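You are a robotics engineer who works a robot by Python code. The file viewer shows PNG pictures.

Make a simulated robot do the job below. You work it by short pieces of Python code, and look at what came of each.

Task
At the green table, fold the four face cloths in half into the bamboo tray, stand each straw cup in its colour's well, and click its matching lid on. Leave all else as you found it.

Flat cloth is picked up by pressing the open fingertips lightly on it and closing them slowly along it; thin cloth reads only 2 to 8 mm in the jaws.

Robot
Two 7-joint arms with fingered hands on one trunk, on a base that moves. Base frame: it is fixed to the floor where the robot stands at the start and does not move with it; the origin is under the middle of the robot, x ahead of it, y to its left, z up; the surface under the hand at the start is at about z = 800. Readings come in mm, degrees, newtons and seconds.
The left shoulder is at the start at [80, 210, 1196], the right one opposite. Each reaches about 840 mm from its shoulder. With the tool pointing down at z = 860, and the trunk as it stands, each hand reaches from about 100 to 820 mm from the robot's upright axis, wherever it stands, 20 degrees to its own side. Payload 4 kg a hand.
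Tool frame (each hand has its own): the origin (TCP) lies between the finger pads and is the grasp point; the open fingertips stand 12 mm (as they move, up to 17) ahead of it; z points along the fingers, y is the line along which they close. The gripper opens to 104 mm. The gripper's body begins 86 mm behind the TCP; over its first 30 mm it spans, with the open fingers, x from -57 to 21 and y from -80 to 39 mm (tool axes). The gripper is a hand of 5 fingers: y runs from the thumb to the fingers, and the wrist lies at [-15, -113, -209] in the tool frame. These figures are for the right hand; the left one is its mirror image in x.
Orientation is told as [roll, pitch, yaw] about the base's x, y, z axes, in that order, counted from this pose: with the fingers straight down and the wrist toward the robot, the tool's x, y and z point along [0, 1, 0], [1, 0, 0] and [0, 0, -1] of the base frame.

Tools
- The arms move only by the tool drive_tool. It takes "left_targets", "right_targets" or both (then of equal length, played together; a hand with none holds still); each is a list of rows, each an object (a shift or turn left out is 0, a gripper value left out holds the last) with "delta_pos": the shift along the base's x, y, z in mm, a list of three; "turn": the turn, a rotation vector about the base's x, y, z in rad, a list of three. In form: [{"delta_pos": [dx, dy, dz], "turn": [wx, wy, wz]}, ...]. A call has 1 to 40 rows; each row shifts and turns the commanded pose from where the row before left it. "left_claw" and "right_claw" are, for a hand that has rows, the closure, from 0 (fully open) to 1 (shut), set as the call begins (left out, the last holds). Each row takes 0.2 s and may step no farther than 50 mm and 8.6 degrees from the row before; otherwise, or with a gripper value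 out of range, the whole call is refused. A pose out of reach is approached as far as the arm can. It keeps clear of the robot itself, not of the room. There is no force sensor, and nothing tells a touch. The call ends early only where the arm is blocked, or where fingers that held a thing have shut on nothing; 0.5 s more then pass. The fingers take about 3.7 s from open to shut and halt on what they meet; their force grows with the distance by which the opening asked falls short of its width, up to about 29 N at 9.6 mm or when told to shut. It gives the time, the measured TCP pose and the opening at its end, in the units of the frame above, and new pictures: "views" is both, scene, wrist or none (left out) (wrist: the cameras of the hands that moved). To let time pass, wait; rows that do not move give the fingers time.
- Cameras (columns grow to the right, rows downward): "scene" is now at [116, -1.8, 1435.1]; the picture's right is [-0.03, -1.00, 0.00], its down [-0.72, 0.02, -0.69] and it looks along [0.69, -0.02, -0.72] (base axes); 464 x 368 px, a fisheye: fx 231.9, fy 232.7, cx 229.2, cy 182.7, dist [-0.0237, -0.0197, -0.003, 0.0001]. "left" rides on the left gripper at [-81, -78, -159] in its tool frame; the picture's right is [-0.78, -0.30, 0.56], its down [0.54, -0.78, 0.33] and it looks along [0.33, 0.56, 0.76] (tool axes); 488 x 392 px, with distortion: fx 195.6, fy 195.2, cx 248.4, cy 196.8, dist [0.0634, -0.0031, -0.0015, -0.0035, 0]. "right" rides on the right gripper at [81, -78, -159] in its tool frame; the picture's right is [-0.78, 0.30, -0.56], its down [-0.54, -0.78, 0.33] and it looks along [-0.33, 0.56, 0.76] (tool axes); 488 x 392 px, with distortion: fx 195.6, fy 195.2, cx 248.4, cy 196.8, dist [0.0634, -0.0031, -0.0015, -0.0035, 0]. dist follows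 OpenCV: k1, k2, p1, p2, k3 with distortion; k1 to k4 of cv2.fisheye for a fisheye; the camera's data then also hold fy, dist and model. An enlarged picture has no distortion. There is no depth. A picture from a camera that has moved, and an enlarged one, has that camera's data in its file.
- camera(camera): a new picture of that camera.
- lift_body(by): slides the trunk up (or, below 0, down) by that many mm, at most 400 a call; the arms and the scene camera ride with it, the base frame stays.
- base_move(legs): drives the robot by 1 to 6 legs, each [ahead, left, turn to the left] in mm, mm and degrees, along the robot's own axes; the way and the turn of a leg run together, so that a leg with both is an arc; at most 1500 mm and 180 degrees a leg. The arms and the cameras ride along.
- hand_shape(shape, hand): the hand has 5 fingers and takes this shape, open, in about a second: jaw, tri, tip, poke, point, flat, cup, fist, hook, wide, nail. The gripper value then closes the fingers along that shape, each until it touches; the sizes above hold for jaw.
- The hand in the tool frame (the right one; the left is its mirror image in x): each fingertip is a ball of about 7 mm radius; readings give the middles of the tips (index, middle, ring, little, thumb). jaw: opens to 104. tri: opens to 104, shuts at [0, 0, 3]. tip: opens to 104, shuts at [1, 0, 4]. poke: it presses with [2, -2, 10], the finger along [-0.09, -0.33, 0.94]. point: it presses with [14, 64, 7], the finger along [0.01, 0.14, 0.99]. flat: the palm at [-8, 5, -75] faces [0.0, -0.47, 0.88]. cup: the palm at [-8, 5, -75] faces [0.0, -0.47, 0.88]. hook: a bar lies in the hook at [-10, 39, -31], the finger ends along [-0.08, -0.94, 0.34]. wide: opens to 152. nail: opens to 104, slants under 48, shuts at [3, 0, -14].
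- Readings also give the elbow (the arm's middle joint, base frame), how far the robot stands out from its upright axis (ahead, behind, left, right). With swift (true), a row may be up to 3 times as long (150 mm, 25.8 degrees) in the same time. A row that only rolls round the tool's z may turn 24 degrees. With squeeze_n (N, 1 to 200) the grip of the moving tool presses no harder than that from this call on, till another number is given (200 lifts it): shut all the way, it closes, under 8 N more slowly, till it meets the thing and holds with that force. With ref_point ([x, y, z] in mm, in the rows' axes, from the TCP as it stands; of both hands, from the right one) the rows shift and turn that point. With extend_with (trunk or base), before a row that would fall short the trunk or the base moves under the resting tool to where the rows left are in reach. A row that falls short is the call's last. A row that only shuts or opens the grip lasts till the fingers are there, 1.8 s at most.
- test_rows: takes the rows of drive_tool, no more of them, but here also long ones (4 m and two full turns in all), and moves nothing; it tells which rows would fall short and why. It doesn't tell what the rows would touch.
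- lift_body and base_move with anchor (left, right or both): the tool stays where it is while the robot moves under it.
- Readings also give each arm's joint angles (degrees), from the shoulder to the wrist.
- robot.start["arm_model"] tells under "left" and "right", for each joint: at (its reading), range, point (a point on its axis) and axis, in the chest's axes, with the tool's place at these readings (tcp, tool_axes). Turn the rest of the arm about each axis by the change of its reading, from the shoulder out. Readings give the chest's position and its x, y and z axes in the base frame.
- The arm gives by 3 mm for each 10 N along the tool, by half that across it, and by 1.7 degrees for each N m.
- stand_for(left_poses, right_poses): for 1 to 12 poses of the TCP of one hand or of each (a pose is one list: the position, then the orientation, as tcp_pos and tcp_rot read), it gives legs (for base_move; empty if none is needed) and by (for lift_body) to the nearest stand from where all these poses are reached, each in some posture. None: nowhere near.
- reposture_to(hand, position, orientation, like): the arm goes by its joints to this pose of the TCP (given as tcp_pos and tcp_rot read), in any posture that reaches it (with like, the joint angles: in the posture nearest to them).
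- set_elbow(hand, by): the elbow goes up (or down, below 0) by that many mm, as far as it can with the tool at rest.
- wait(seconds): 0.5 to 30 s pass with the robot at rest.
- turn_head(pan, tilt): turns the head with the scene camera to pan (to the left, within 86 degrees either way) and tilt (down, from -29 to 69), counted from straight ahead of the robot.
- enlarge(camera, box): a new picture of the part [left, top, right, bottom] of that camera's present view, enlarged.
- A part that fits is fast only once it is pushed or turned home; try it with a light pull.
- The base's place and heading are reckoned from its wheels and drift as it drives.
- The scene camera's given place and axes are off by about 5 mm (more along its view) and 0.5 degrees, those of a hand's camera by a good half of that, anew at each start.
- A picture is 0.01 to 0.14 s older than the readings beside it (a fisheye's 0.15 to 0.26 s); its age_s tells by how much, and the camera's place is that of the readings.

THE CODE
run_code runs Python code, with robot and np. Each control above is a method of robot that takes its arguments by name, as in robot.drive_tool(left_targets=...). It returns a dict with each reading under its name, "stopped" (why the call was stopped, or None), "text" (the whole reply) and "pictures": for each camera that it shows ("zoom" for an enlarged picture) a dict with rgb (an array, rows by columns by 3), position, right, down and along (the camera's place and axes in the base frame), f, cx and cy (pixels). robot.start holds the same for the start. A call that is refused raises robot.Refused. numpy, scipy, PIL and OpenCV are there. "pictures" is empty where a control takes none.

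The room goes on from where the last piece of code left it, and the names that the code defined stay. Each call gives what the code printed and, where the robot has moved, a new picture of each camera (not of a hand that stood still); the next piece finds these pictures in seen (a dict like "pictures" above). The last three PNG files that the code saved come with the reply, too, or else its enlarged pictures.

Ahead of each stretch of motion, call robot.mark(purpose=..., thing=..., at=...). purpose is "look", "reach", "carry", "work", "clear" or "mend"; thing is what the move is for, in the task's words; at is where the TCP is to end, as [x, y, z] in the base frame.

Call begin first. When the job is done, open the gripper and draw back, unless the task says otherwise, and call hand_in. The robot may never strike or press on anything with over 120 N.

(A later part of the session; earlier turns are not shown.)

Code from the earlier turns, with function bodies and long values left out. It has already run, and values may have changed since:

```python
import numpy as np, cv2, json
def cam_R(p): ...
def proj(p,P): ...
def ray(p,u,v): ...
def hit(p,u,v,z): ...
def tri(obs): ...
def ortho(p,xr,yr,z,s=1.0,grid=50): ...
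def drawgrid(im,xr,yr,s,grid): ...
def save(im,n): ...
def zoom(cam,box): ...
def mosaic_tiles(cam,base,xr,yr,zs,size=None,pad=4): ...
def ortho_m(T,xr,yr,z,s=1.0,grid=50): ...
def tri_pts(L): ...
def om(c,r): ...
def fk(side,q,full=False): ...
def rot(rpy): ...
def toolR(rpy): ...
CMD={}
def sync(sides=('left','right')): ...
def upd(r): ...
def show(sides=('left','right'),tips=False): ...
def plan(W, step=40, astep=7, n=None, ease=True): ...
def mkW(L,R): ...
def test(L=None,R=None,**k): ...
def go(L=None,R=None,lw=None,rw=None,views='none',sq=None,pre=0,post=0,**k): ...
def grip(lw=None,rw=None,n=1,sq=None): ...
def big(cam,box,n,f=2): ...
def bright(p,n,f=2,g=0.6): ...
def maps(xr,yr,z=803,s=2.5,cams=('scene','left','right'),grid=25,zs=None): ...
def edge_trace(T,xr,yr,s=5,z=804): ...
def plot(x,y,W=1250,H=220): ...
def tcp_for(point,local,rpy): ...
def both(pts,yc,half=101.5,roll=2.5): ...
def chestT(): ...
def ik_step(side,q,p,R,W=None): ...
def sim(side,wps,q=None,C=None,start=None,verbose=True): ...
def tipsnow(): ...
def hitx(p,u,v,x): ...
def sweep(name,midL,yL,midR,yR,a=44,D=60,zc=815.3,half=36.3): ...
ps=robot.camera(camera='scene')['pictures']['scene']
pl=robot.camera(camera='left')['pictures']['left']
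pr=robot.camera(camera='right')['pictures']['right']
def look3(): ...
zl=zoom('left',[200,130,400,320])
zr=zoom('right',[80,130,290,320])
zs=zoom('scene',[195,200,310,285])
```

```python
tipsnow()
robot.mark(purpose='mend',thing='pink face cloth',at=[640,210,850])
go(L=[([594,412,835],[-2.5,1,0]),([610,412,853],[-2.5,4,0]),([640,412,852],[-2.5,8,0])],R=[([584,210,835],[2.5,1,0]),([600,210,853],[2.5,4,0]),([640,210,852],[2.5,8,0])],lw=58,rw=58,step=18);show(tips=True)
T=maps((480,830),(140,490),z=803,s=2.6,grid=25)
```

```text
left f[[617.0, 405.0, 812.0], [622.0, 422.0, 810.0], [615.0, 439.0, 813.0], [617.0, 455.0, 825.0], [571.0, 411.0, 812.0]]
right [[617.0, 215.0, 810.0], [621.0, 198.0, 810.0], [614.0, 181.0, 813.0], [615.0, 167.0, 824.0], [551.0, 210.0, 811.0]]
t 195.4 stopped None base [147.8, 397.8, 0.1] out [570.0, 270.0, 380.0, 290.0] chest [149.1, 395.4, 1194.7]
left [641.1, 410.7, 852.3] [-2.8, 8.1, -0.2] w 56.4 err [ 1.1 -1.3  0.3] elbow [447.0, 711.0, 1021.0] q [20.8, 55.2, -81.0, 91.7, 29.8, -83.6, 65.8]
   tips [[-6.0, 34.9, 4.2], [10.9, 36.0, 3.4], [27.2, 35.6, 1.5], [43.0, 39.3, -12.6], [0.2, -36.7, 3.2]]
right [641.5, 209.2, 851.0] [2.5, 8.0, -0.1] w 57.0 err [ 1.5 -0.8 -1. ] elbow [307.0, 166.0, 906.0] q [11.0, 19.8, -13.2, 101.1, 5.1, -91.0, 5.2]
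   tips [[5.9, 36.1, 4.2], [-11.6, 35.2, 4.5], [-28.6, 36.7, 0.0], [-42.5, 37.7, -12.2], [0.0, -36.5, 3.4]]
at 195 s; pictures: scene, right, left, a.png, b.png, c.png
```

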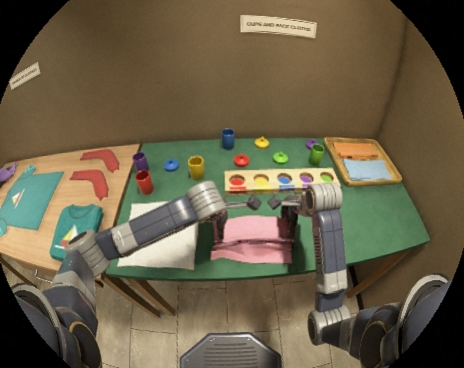

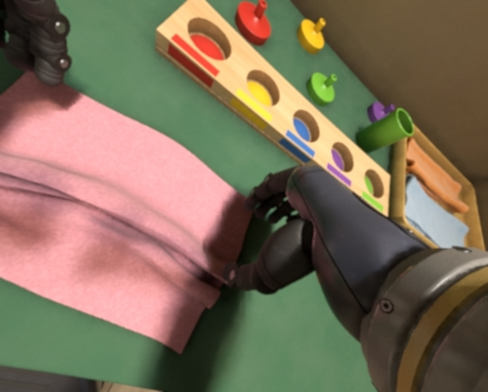

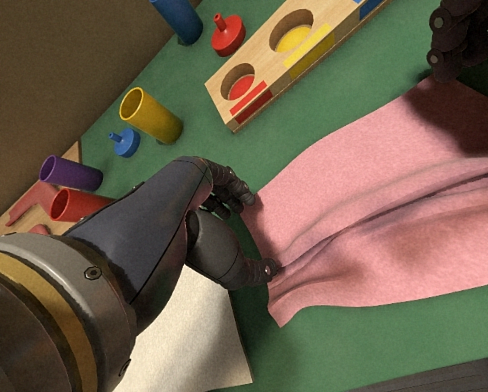

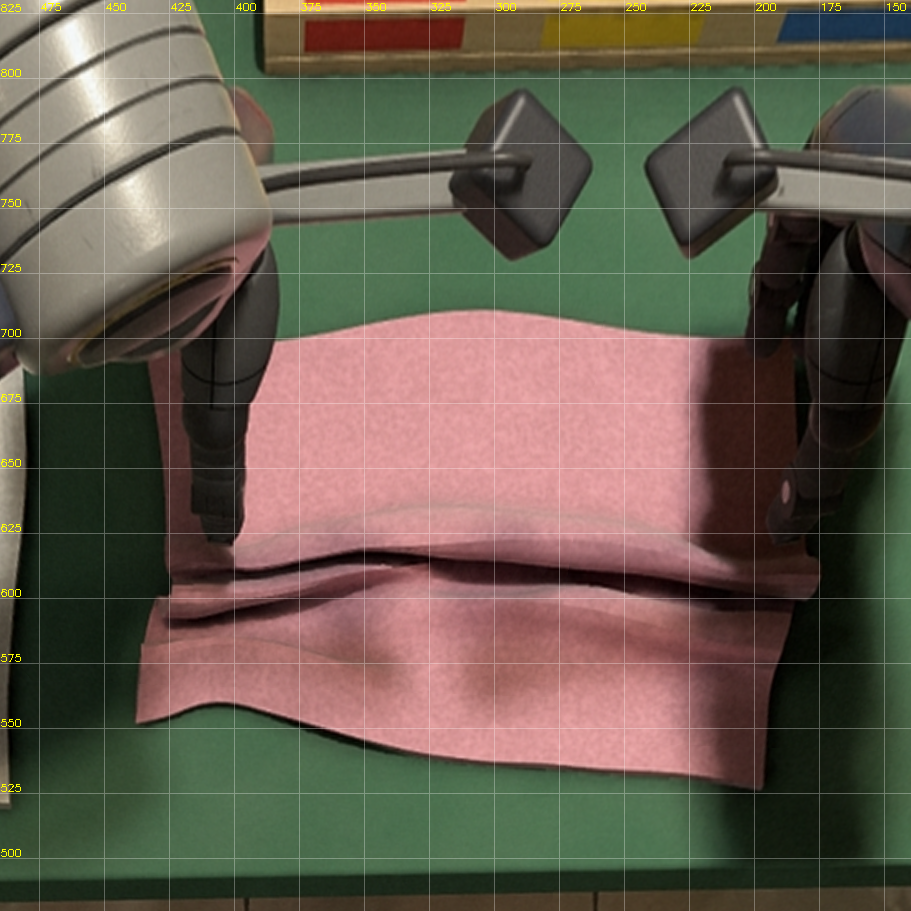

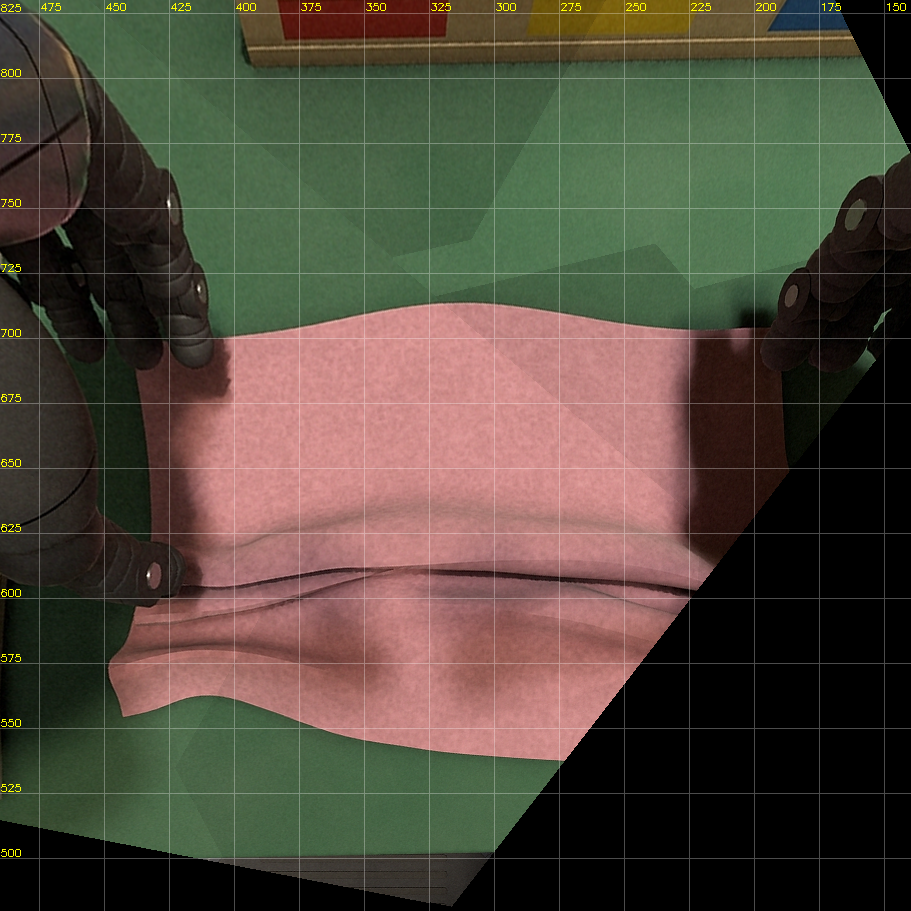

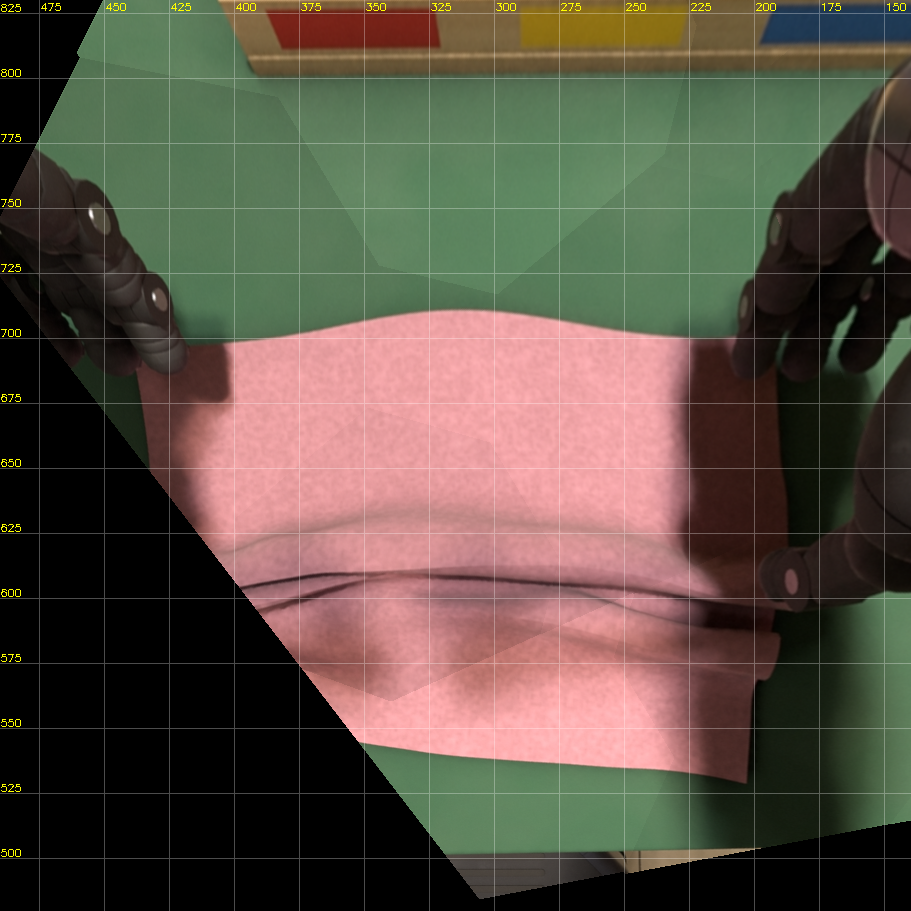

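```python
robot.mark(purpose='mend',thing='pink face cloth',at=[745,211,823.5])
go(L=[([648,410,838],[-2.5,14,0]),([649,410,823.3],[-2.5,15,0])],R=[([649,208,838],[2.5,14,0]),([650,208,823.6],[2.5,15,0])],step=12);show()
go(L=[([750,410,823.3],None)],R=[([745,208,823.6],None)],step=12);show(tips=True)
T=maps((480,830),(140,490),z=803,s=2.6,grid=25)
```

```text
t 196.7 stopped None base [147.8, 397.9, 0.1] out [580.0, 270.0, 370.0, 280.0] chest [148.6, 395.4, 1194.2]
left [650.2, 409.5, 823.8] [-2.4, 14.9, -0.1] w 56.1 err [ 1.2 -0.5  0.5] elbow [454.0, 699.0, 1023.0] q [17.4, 55.9, -79.3, 81.6, 36.4, -81.1, 61.3]
right [651.3, 207.4, 823.4] [2.5, 14.9, 0.0] w 56.4 err [ 1.3 -0.6 -0.2] elbow [329.0, 163.0, 913.0] q [10.3, 24.2, -12.9, 90.9, 6.2, -92.2, 5.3]
t 199.4 stopped None base [147.8, 397.9, 0.1] out [680.0, 270.0, 330.0, 290.0] chest [148.1, 395.3, 1194.1]
left [750.6, 408.9, 823.6] [-2.4, 14.9, -0.1] w 57.0 err [ 0.6 -1.1  0.3] elbow [488.0, 653.0, 1056.0] q [6.1, 63.7, -71.8, 53.8, 43.9, -70.8, 47.6]
   tips [[-6.0, 34.9, 4.2], [10.8, 35.1, 3.5], [27.2, 35.6, 1.5], [43.0, 39.3, -12.6], [0.2, -36.7, 3.2]]
right [745.7, 207.6, 823.6] [2.5, 14.9, -0.1] w 57.9 err [ 0.7 -0.4  0. ] elbow [405.0, 160.0, 954.0] q [7.0, 40.8, -11.9, 65.9, 8.3, -83.6, 5.5]
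   tips [[6.0, 37.0, 4.4], [-10.3, 35.5, 4.2], [-28.6, 36.7, 0.0], [-42.5, 37.7, -12.2], [0.0, -36.5, 3.4]]
at 199 s; pictures: scene, right, left, a.png, b.png, c.png
```

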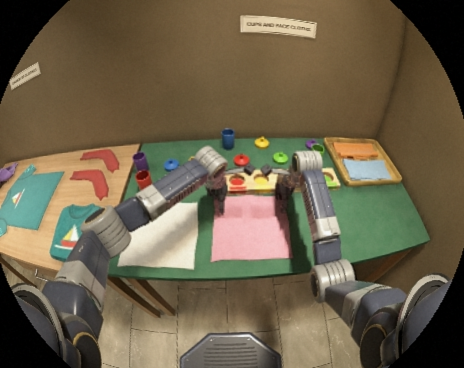

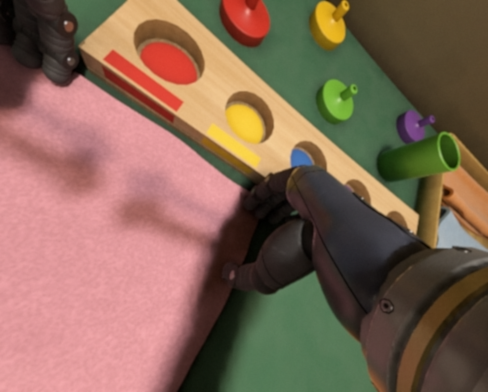

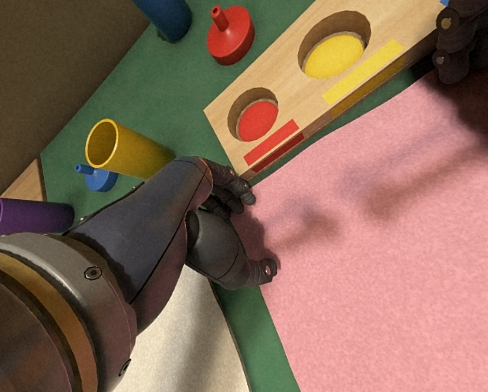

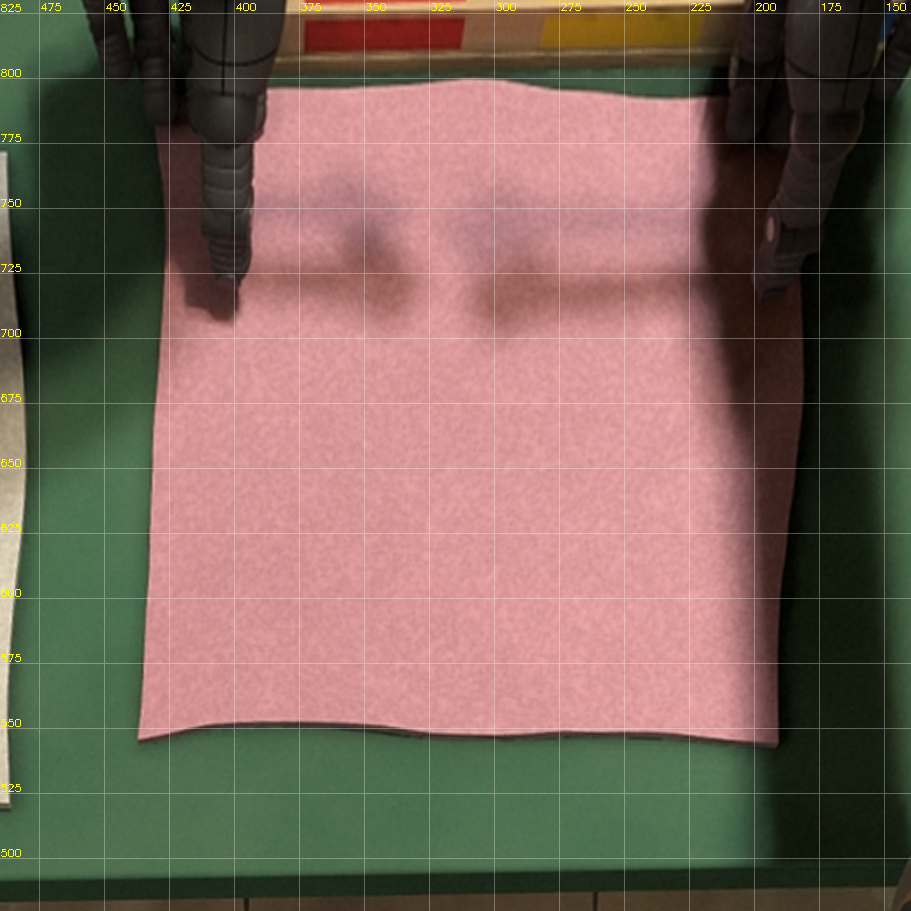

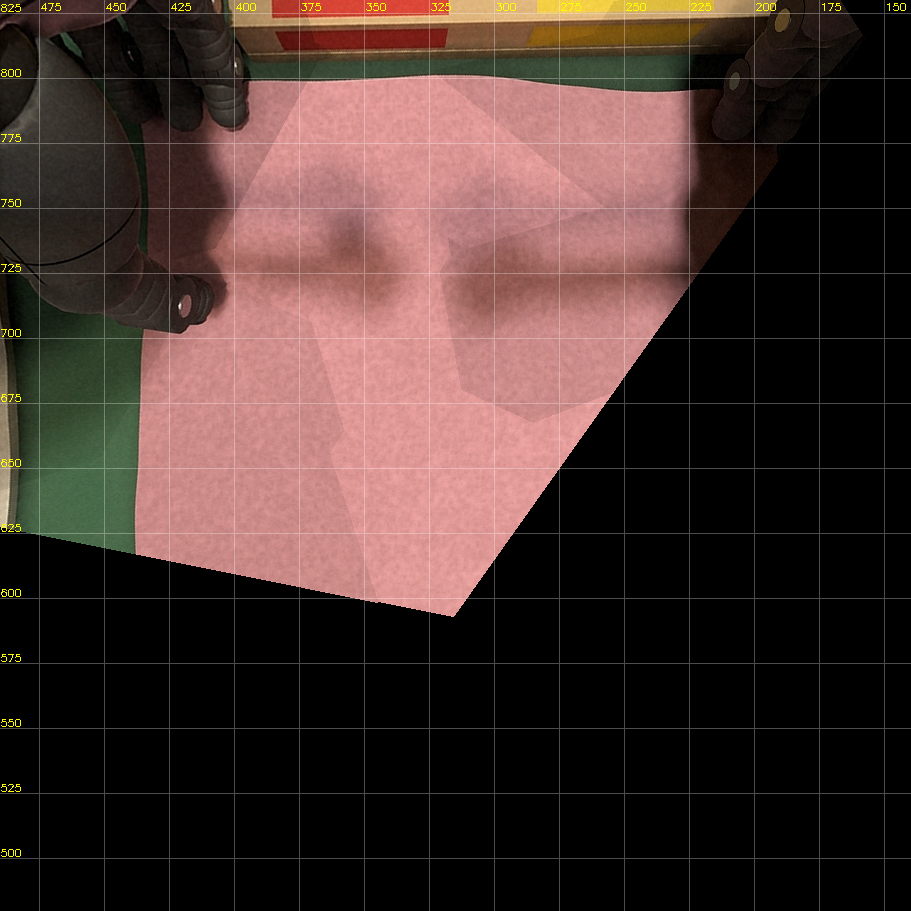

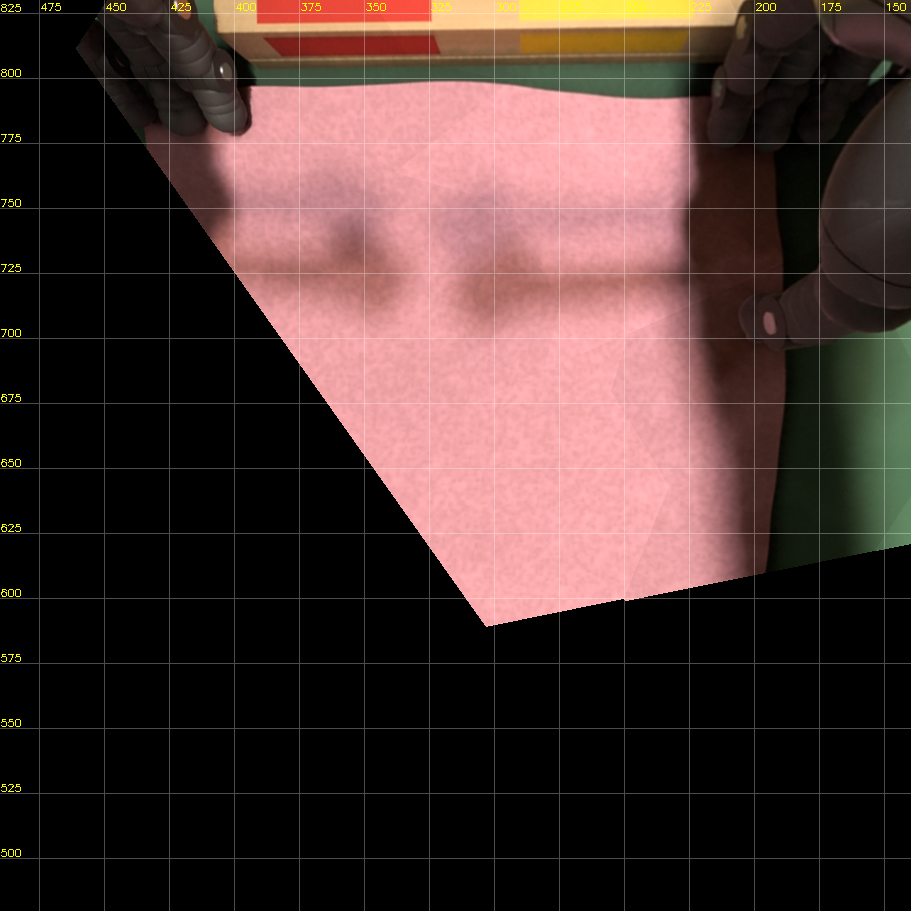

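```python
robot.mark(purpose='reach',thing='pink face cloth',at=[677,209,816.5])
xl,xr=673+43-36,670+43-36
go(L=[([745,410,836],[-2.5,13,0]),([xl+8,411,836],[-2.5,5,0]),([xl,411,826],[-2.5,3,0]),([xl-1,411,816.3],None)],R=[([740,208,836],[2.5,13,0]),([xr+8,209,836],[2.5,5,0]),([xr,209,826],[2.5,3,0]),([xr-1,209,816.6],None)],step=16);show()
robot.mark(purpose='work',thing='pink face cloth',at=[xr-43,209,816.5])
go(L=[([xl-43,411,816.3],None)],R=[([xr-43,209,816.6],None)],step=8);show(tips=True)
zl=zoom('left',[200,110,440,330]);zr=zoom('right',[50,110,290,330])
bright(zl,'a',2);bright(zr,'b',2)
T=maps((480,830),(140,490),z=803,s=2.6,grid=25,cams=('scene',));import shutil;shutil.copy('a.png','c.png');bright(zl,'a',2);bright(zr,'b',2)
```

```text
t 201.4 stopped None base [147.8, 397.9, 0.1] out [600.0, 270.0, 380.0, 280.0] chest [148.6, 395.6, 1194.5]
left [680.4, 410.5, 816.6] [-2.4, 2.9, 0.1] w 57.9 err [ 1.4 -0.5  0.3] elbow [446.0, 705.0, 1016.0] q [19.5, 53.8, -84.1, 83.2, 23.4, -73.3, 66.7]
right [677.5, 208.9, 816.7] [2.7, 2.8, -0.2] w 57.9 err [ 1.5 -0.1  0.1] elbow [300.0, 168.0, 904.1] q [10.4, 18.4, -12.5, 93.4, 4.4, -76.9, 4.4]
t 203.0 stopped None base [147.8, 397.9, 0.1] out [560.0, 270.0, 390.0, 290.0] chest [148.6, 395.6, 1194.3]
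left [638.5, 410.5, 816.5] [-2.4, 2.9, 0.1] w 57.6 err [ 1.5 -0.5  0.2] elbow [430.0, 716.0, 1004.0] q [23.2, 50.7, -88.0, 92.0, 19.6, -77.9, 70.5]
   tips [[-5.8, 36.7, 3.2], [11.1, 35.6, 3.7], [27.2, 35.6, 1.5], [43.0, 39.3, -12.6], [0.2, -36.7, 3.2]]
right [636.3, 208.9, 816.5] [2.6, 2.7, -0.2] w 58.8 err [ 2.3 -0.1 -0.1] elbow [262.0, 174.0, 896.0] q [11.2, 10.8, -12.4, 102.3, 3.4, -78.4, 3.2]
   tips [[5.8, 37.1, 3.6], [-10.3, 35.5, 4.2], [-28.6, 36.7, 0.0], [-42.5, 37.7, -12.2], [0.0, -36.5, 3.4]]
at 203 s; pictures: scene, right, left, c.png, a.png, b.png
```

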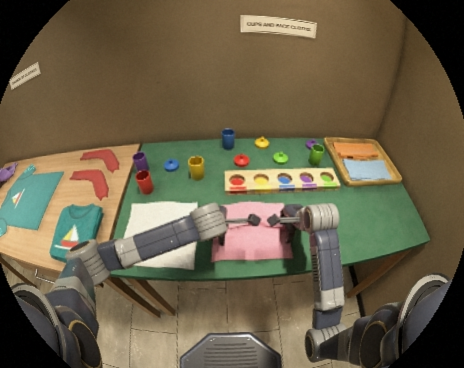

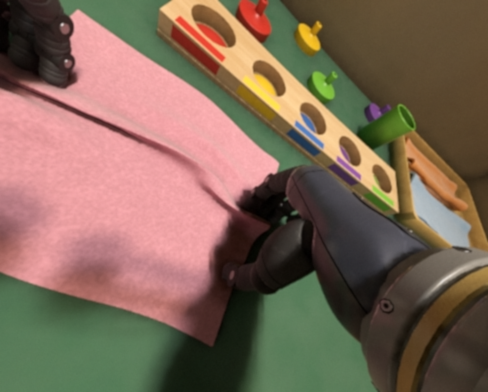

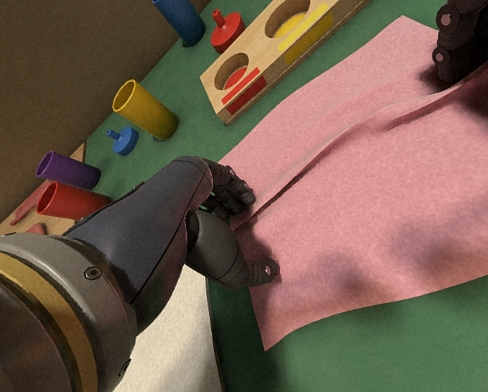

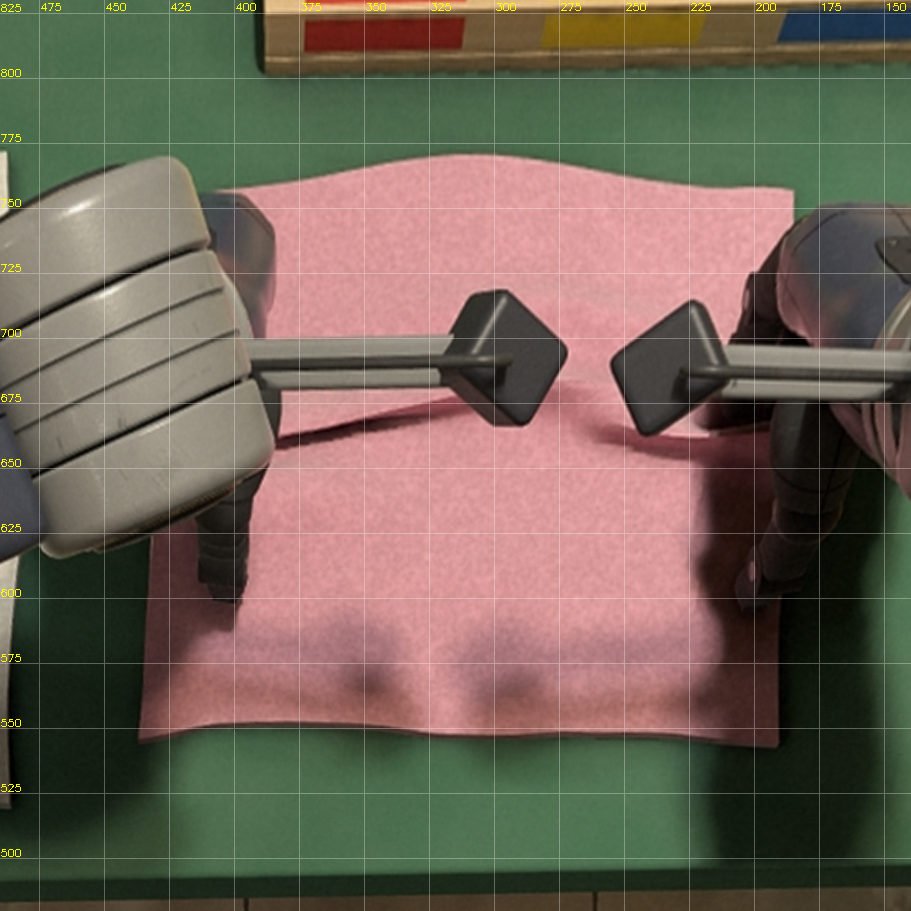

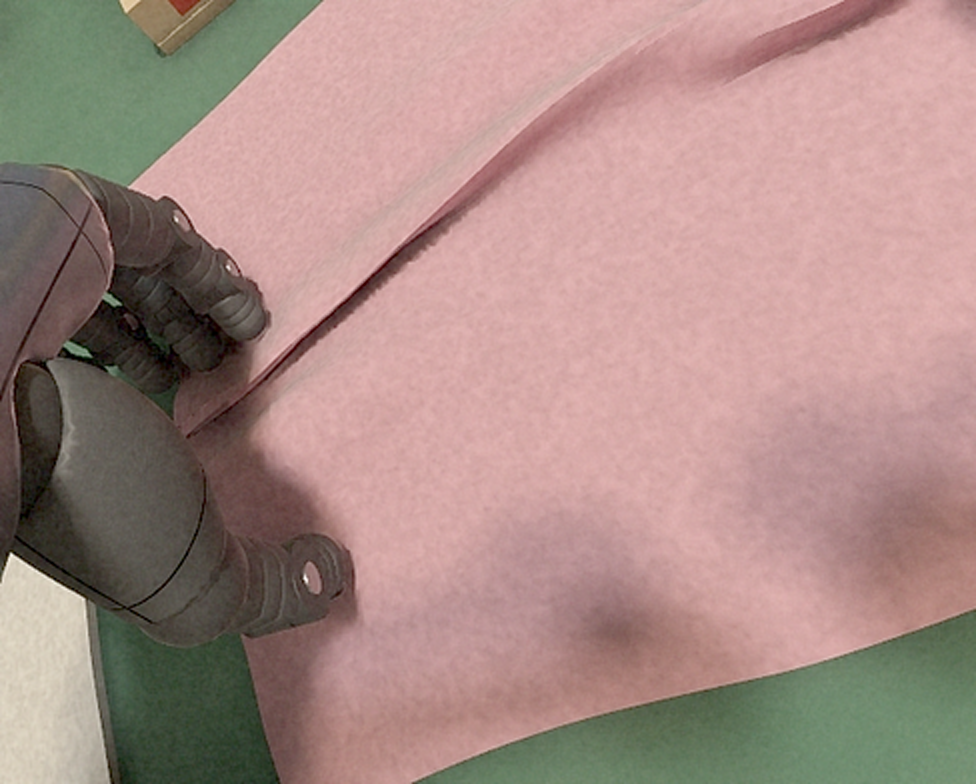

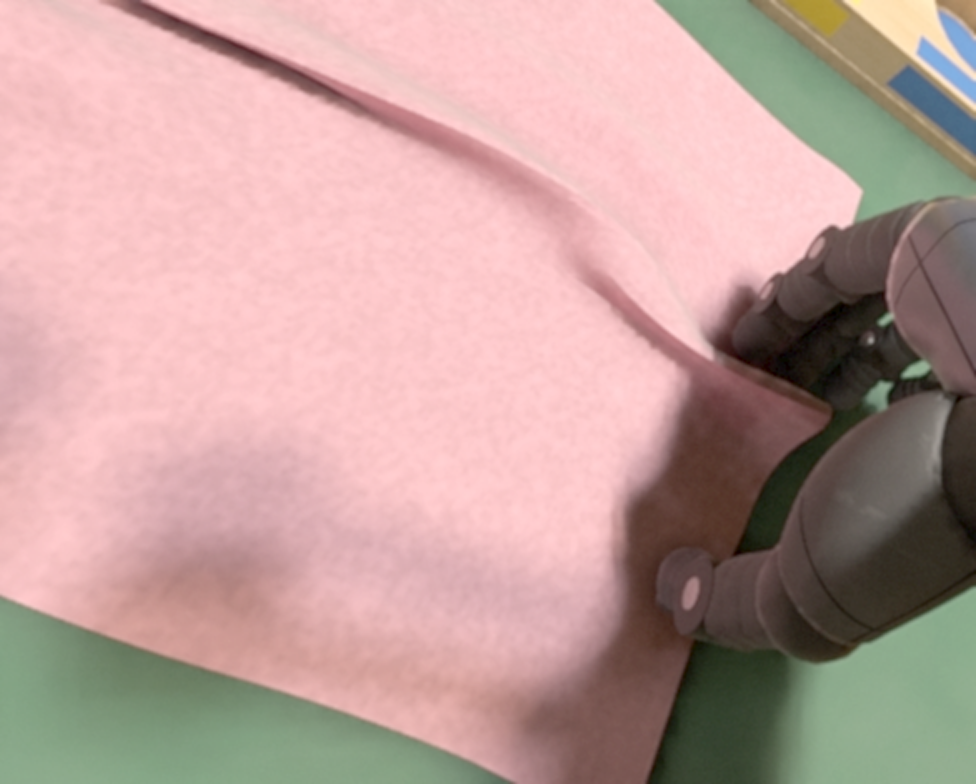

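```python
robot.mark(purpose='work',thing='pink face cloth',at=[654,411,816.5])
go(L=[([654,411,816.5],None)],n=3);show(('left',),tips=True)
zl=zoom('left',[200,150,330,280]);zr=zoom('right',[0,20,160,150])
bright(zl,'a',2);bright(zr,'b',2)
```

```text
t 204.1 stopped None base [147.7, 397.9, 0.1] out [580.0, 270.0, 380.0, 290.0] chest [148.3, 395.5, 1194.3]
left [654.8, 410.5, 817.0] [-2.4, 3.0, 0.1] w 56.7 err [ 0.8 -0.5  0.5] elbow [436.0, 711.0, 1008.0] q [21.7, 51.8, -86.0, 88.6, 21.2, -76.3, 68.7]
   tips [[-6.4, 36.8, 4.4], [10.9, 35.0, 4.0], [27.2, 35.6, 1.5], [43.0, 39.3, -12.6], [0.2, -36.7, 3.2]]
at 204 s; pictures: scene, left, a.png, b.png
```

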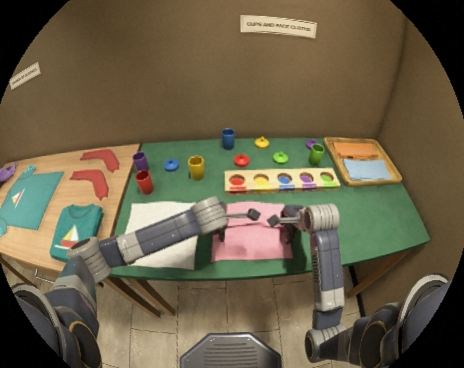

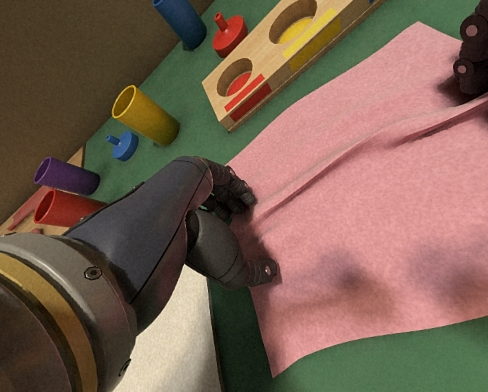

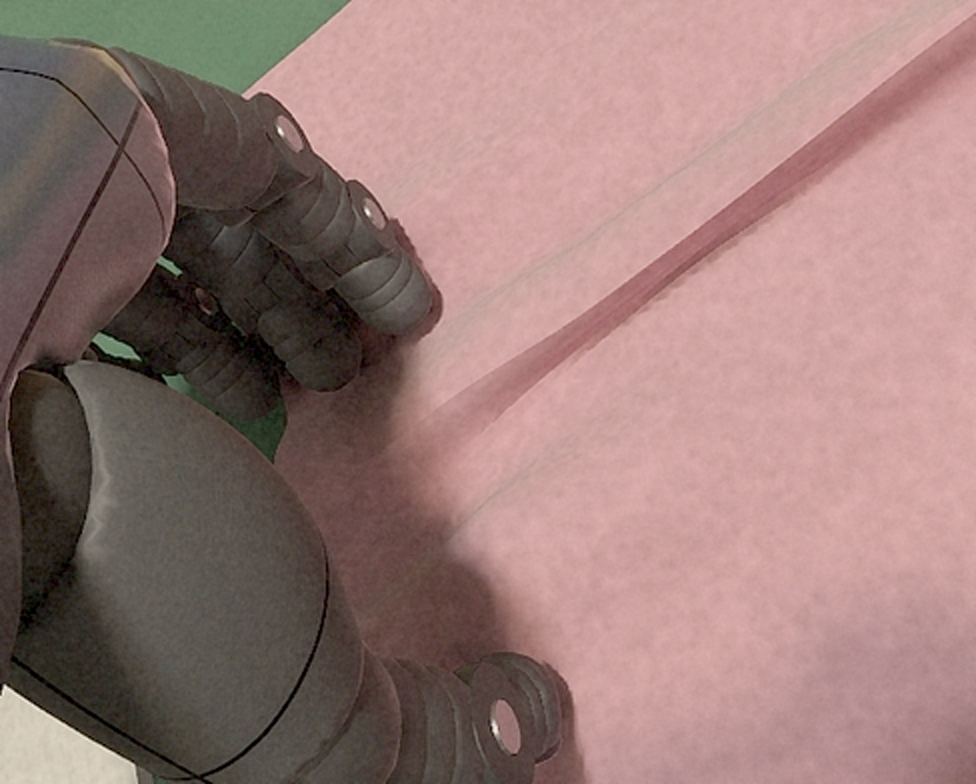

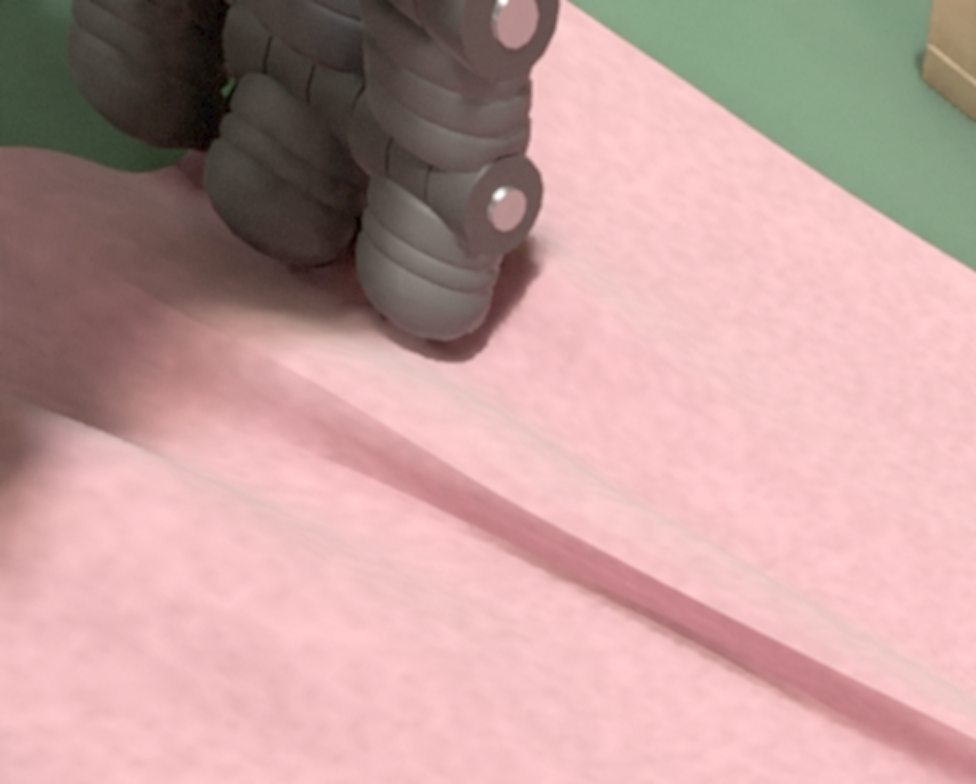

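```python
robot.mark(purpose='work',thing='pink face cloth',at=[640,209,815.7])
def rows_from(side,pts):
    last=np.r_[CMD[side][0],CMD[side][1]];out=[]
    for p,r in pts:
        x=np.r_[p,r];w=(rot(x[3:])*rot(last[3:]).inv()).as_rotvec()
        out.append({'delta_pos':[float(v) for v in x[:3]-last[:3]],'turn':[float(v) for v in w]});last=x
    return out,(last[:3].copy(),last[3:].copy())
def play(L=None,R=None,lw=None,rw=None,sq=None):
    kw={};end={}
    for s,p in(('left',L),('right',R)):
        if p is not None: kw[s+'_targets'],end[s]=rows_from(s,p)
    if lw is not None: kw['left_claw']=float(np.clip(1-lw/104,0,1))
    if rw is not None: kw['right_claw']=float(np.clip(1-rw/104,0,1))
    if sq is not None: kw['squeeze_n']=sq
    r=upd(robot.drive_tool(**kw));CMD.update(end)
    if r['stopped']: print('STOPPED',r['stopped']);sync(end.keys())
    return r
xl=[657,660,662,663,661,657,652,647,644,643,643,643]
xr=np.r_[np.linspace(635,640,10),640,640]
zz=np.r_[np.linspace(816.4,815.6,10),815.6,815.6];pp=np.r_[np.linspace(3.2,6,10),6,6]
play(L=[([a,411,z-0.1],[-2.5,p,0]) for a,z,p in zip(xl,zz,pp)],R=[([a,209,z+0.1],[2.5,p,0]) for a,z,p in zip(xr,zz,pp)],lw=4,rw=4);show(tips=True)
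zl=zoom('left',[200,110,440,330]);zr=zoom('right',[50,110,290,330])
T=maps((480,830),(140,490),z=803,s=2.6,grid=25,cams=('scene',));shutil.copy('a.png','c.png');bright(zl,'a',2);bright(zr,'b',2)
```

```text
t 207.0 stopped None base [147.7, 397.9, 0.1] out [550.0, 270.0, 380.0, 280.0] chest [148.2, 395.8, 1195.6]
left [644.2, 410.6, 816.4] [-2.3, 5.8, 0.0] w 2.4 err [ 1.2 -0.4  0.9] elbow [437.0, 711.0, 1010.0] q [21.5, 51.9, -85.6, 88.8, 23.9, -77.9, 68.0]
   tips [[-5.5, 6.9, 4.4], [10.9, 8.8, 3.8], [27.5, 2.2, -0.5], [42.6, 2.6, -11.3], [-1.4, -11.7, 3.0]]
right [640.9, 208.9, 815.5] [2.7, 5.7, -0.1] w 5.1 err [ 0.9 -0.1 -0.2] elbow [278.0, 171.0, 900.0] q [10.9, 14.0, -12.3, 99.2, 4.0, -81.3, 3.7]
   tips [[6.3, 7.8, 5.3], [-11.2, 13.3, 2.1], [-27.7, 5.5, 0.2], [-43.0, 8.8, -12.3], [-3.2, -4.4, 1.5]]
at 207 s; pictures: scene, right, left, c.png, a.png, b.png
```

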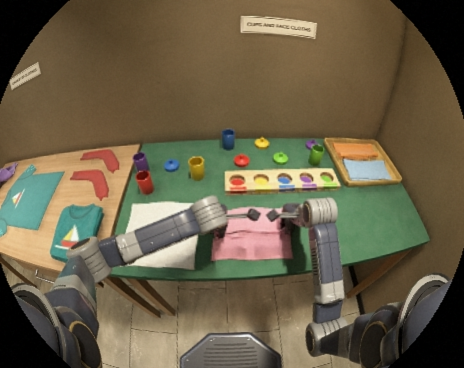

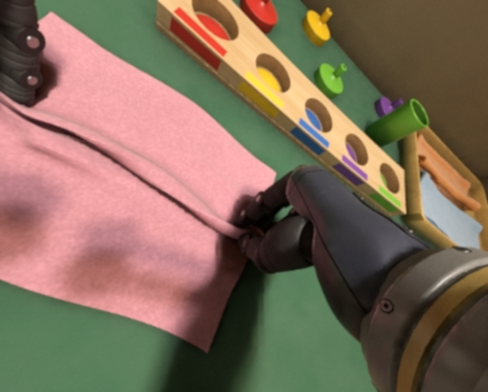

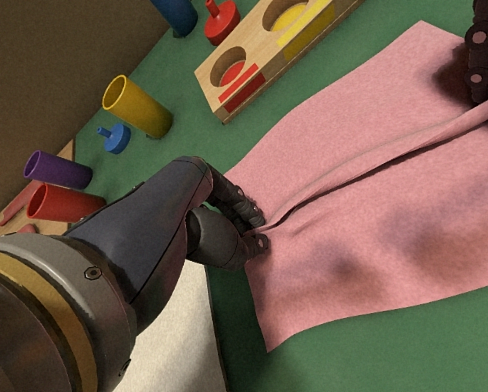

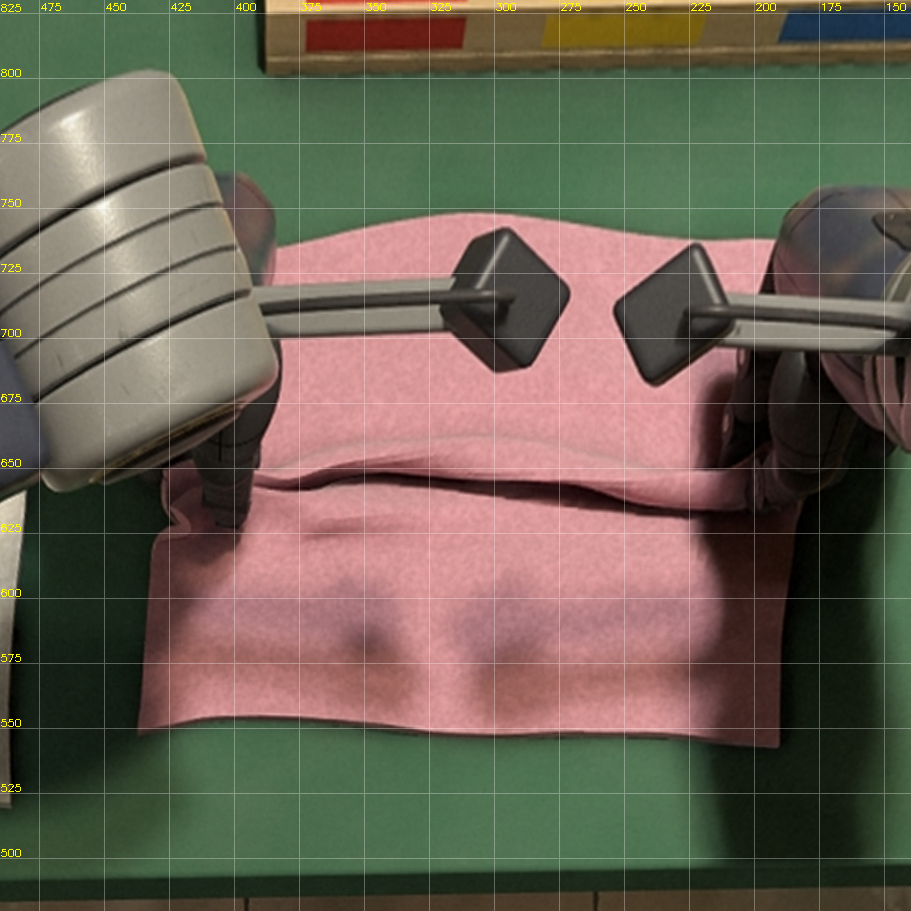

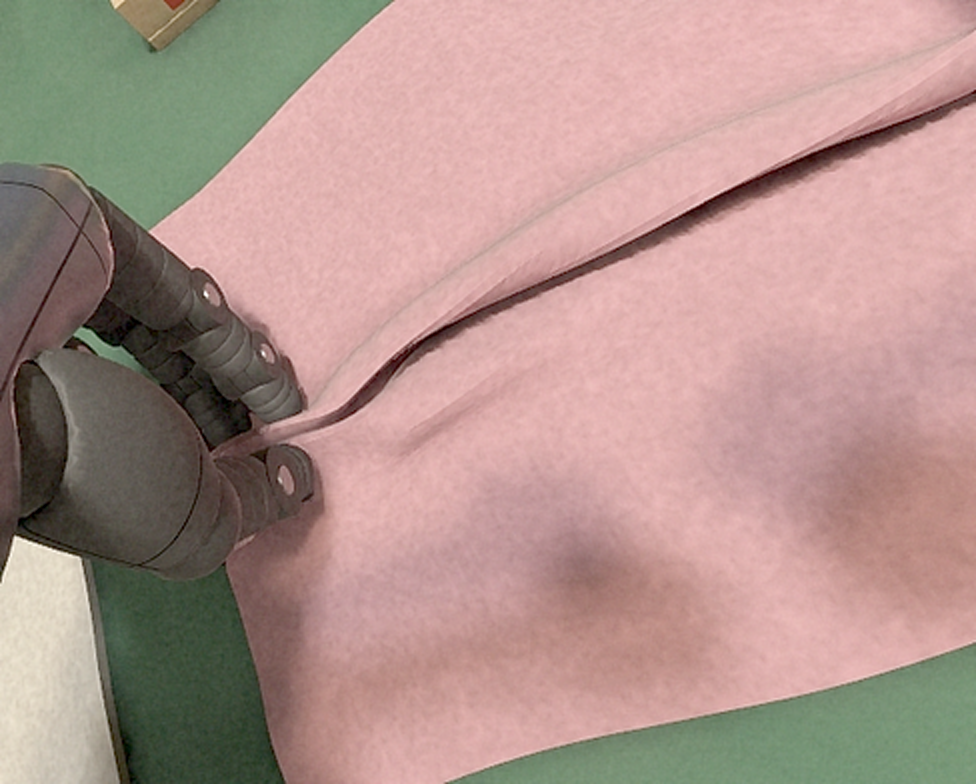

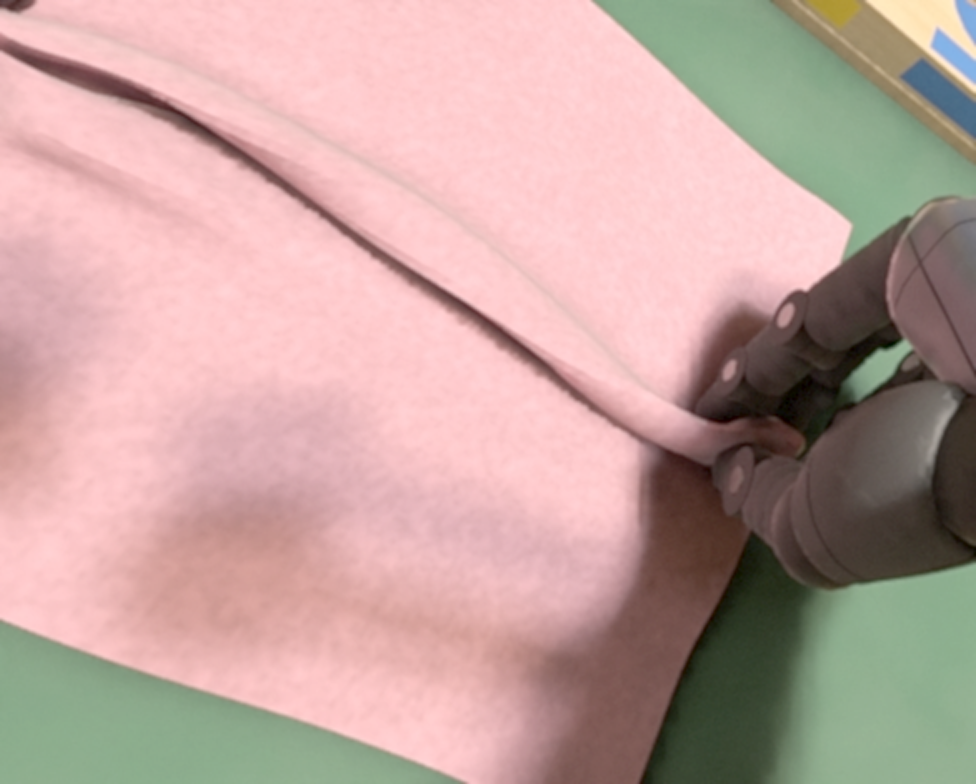

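```python
robot.mark(purpose='carry',thing='pink face cloth',at=[641,209,950])
go(L=[([643,411,835],[-2.5,4,0]),([642,411,950],[-2.5,-5,0])],R=[([640,209,835],[2.5,4,0]),([642,209,950],[2.5,-5,0])],step=20);show(tips=True)
zs=zoom('scene',[190,150,320,280]);bright(zs,'c',2,0.9)
pl=robot.camera(camera='left')['pictures']['left'];pr=robot.camera(camera='right')['pictures']['right']
bright(pl,'a',2);bright(pr,'b',2)
```

```text
t 209.4 stopped None base [147.8, 397.9, 0.1] out [550.0, 270.0, 390.0, 290.0] chest [148.9, 395.4, 1194.1]
left [643.3, 410.4, 949.6] [-2.6, -4.7, 0.0] w 1.2 err [ 1.3 -0.6 -0.4] elbow [466.0, 716.0, 1050.0] q [20.3, 62.2, -77.6, 104.7, 24.8, -92.9, 70.6]
   tips [[-7.1, 6.8, 5.5], [10.9, 8.8, 3.8], [28.1, 0.7, 0.4], [42.1, 2.1, -11.9], [-1.2, -13.1, 4.6]]
right [643.4, 208.1, 948.4] [2.3, -4.8, -0.2] w 0.3 err [ 1.4 -0.9 -1.6] elbow [325.0, 160.0, 912.0] q [12.0, 23.6, -13.8, 115.3, 5.3, -96.0, 6.3]
   tips [[7.2, 5.2, 4.7], [-11.2, 14.2, 3.6], [-28.7, 2.6, -0.7], [-41.5, 4.3, -12.2], [-3.2, -9.7, 3.3]]
at 211 s; pictures: scene, right, left, c.png, a.png, b.png
```

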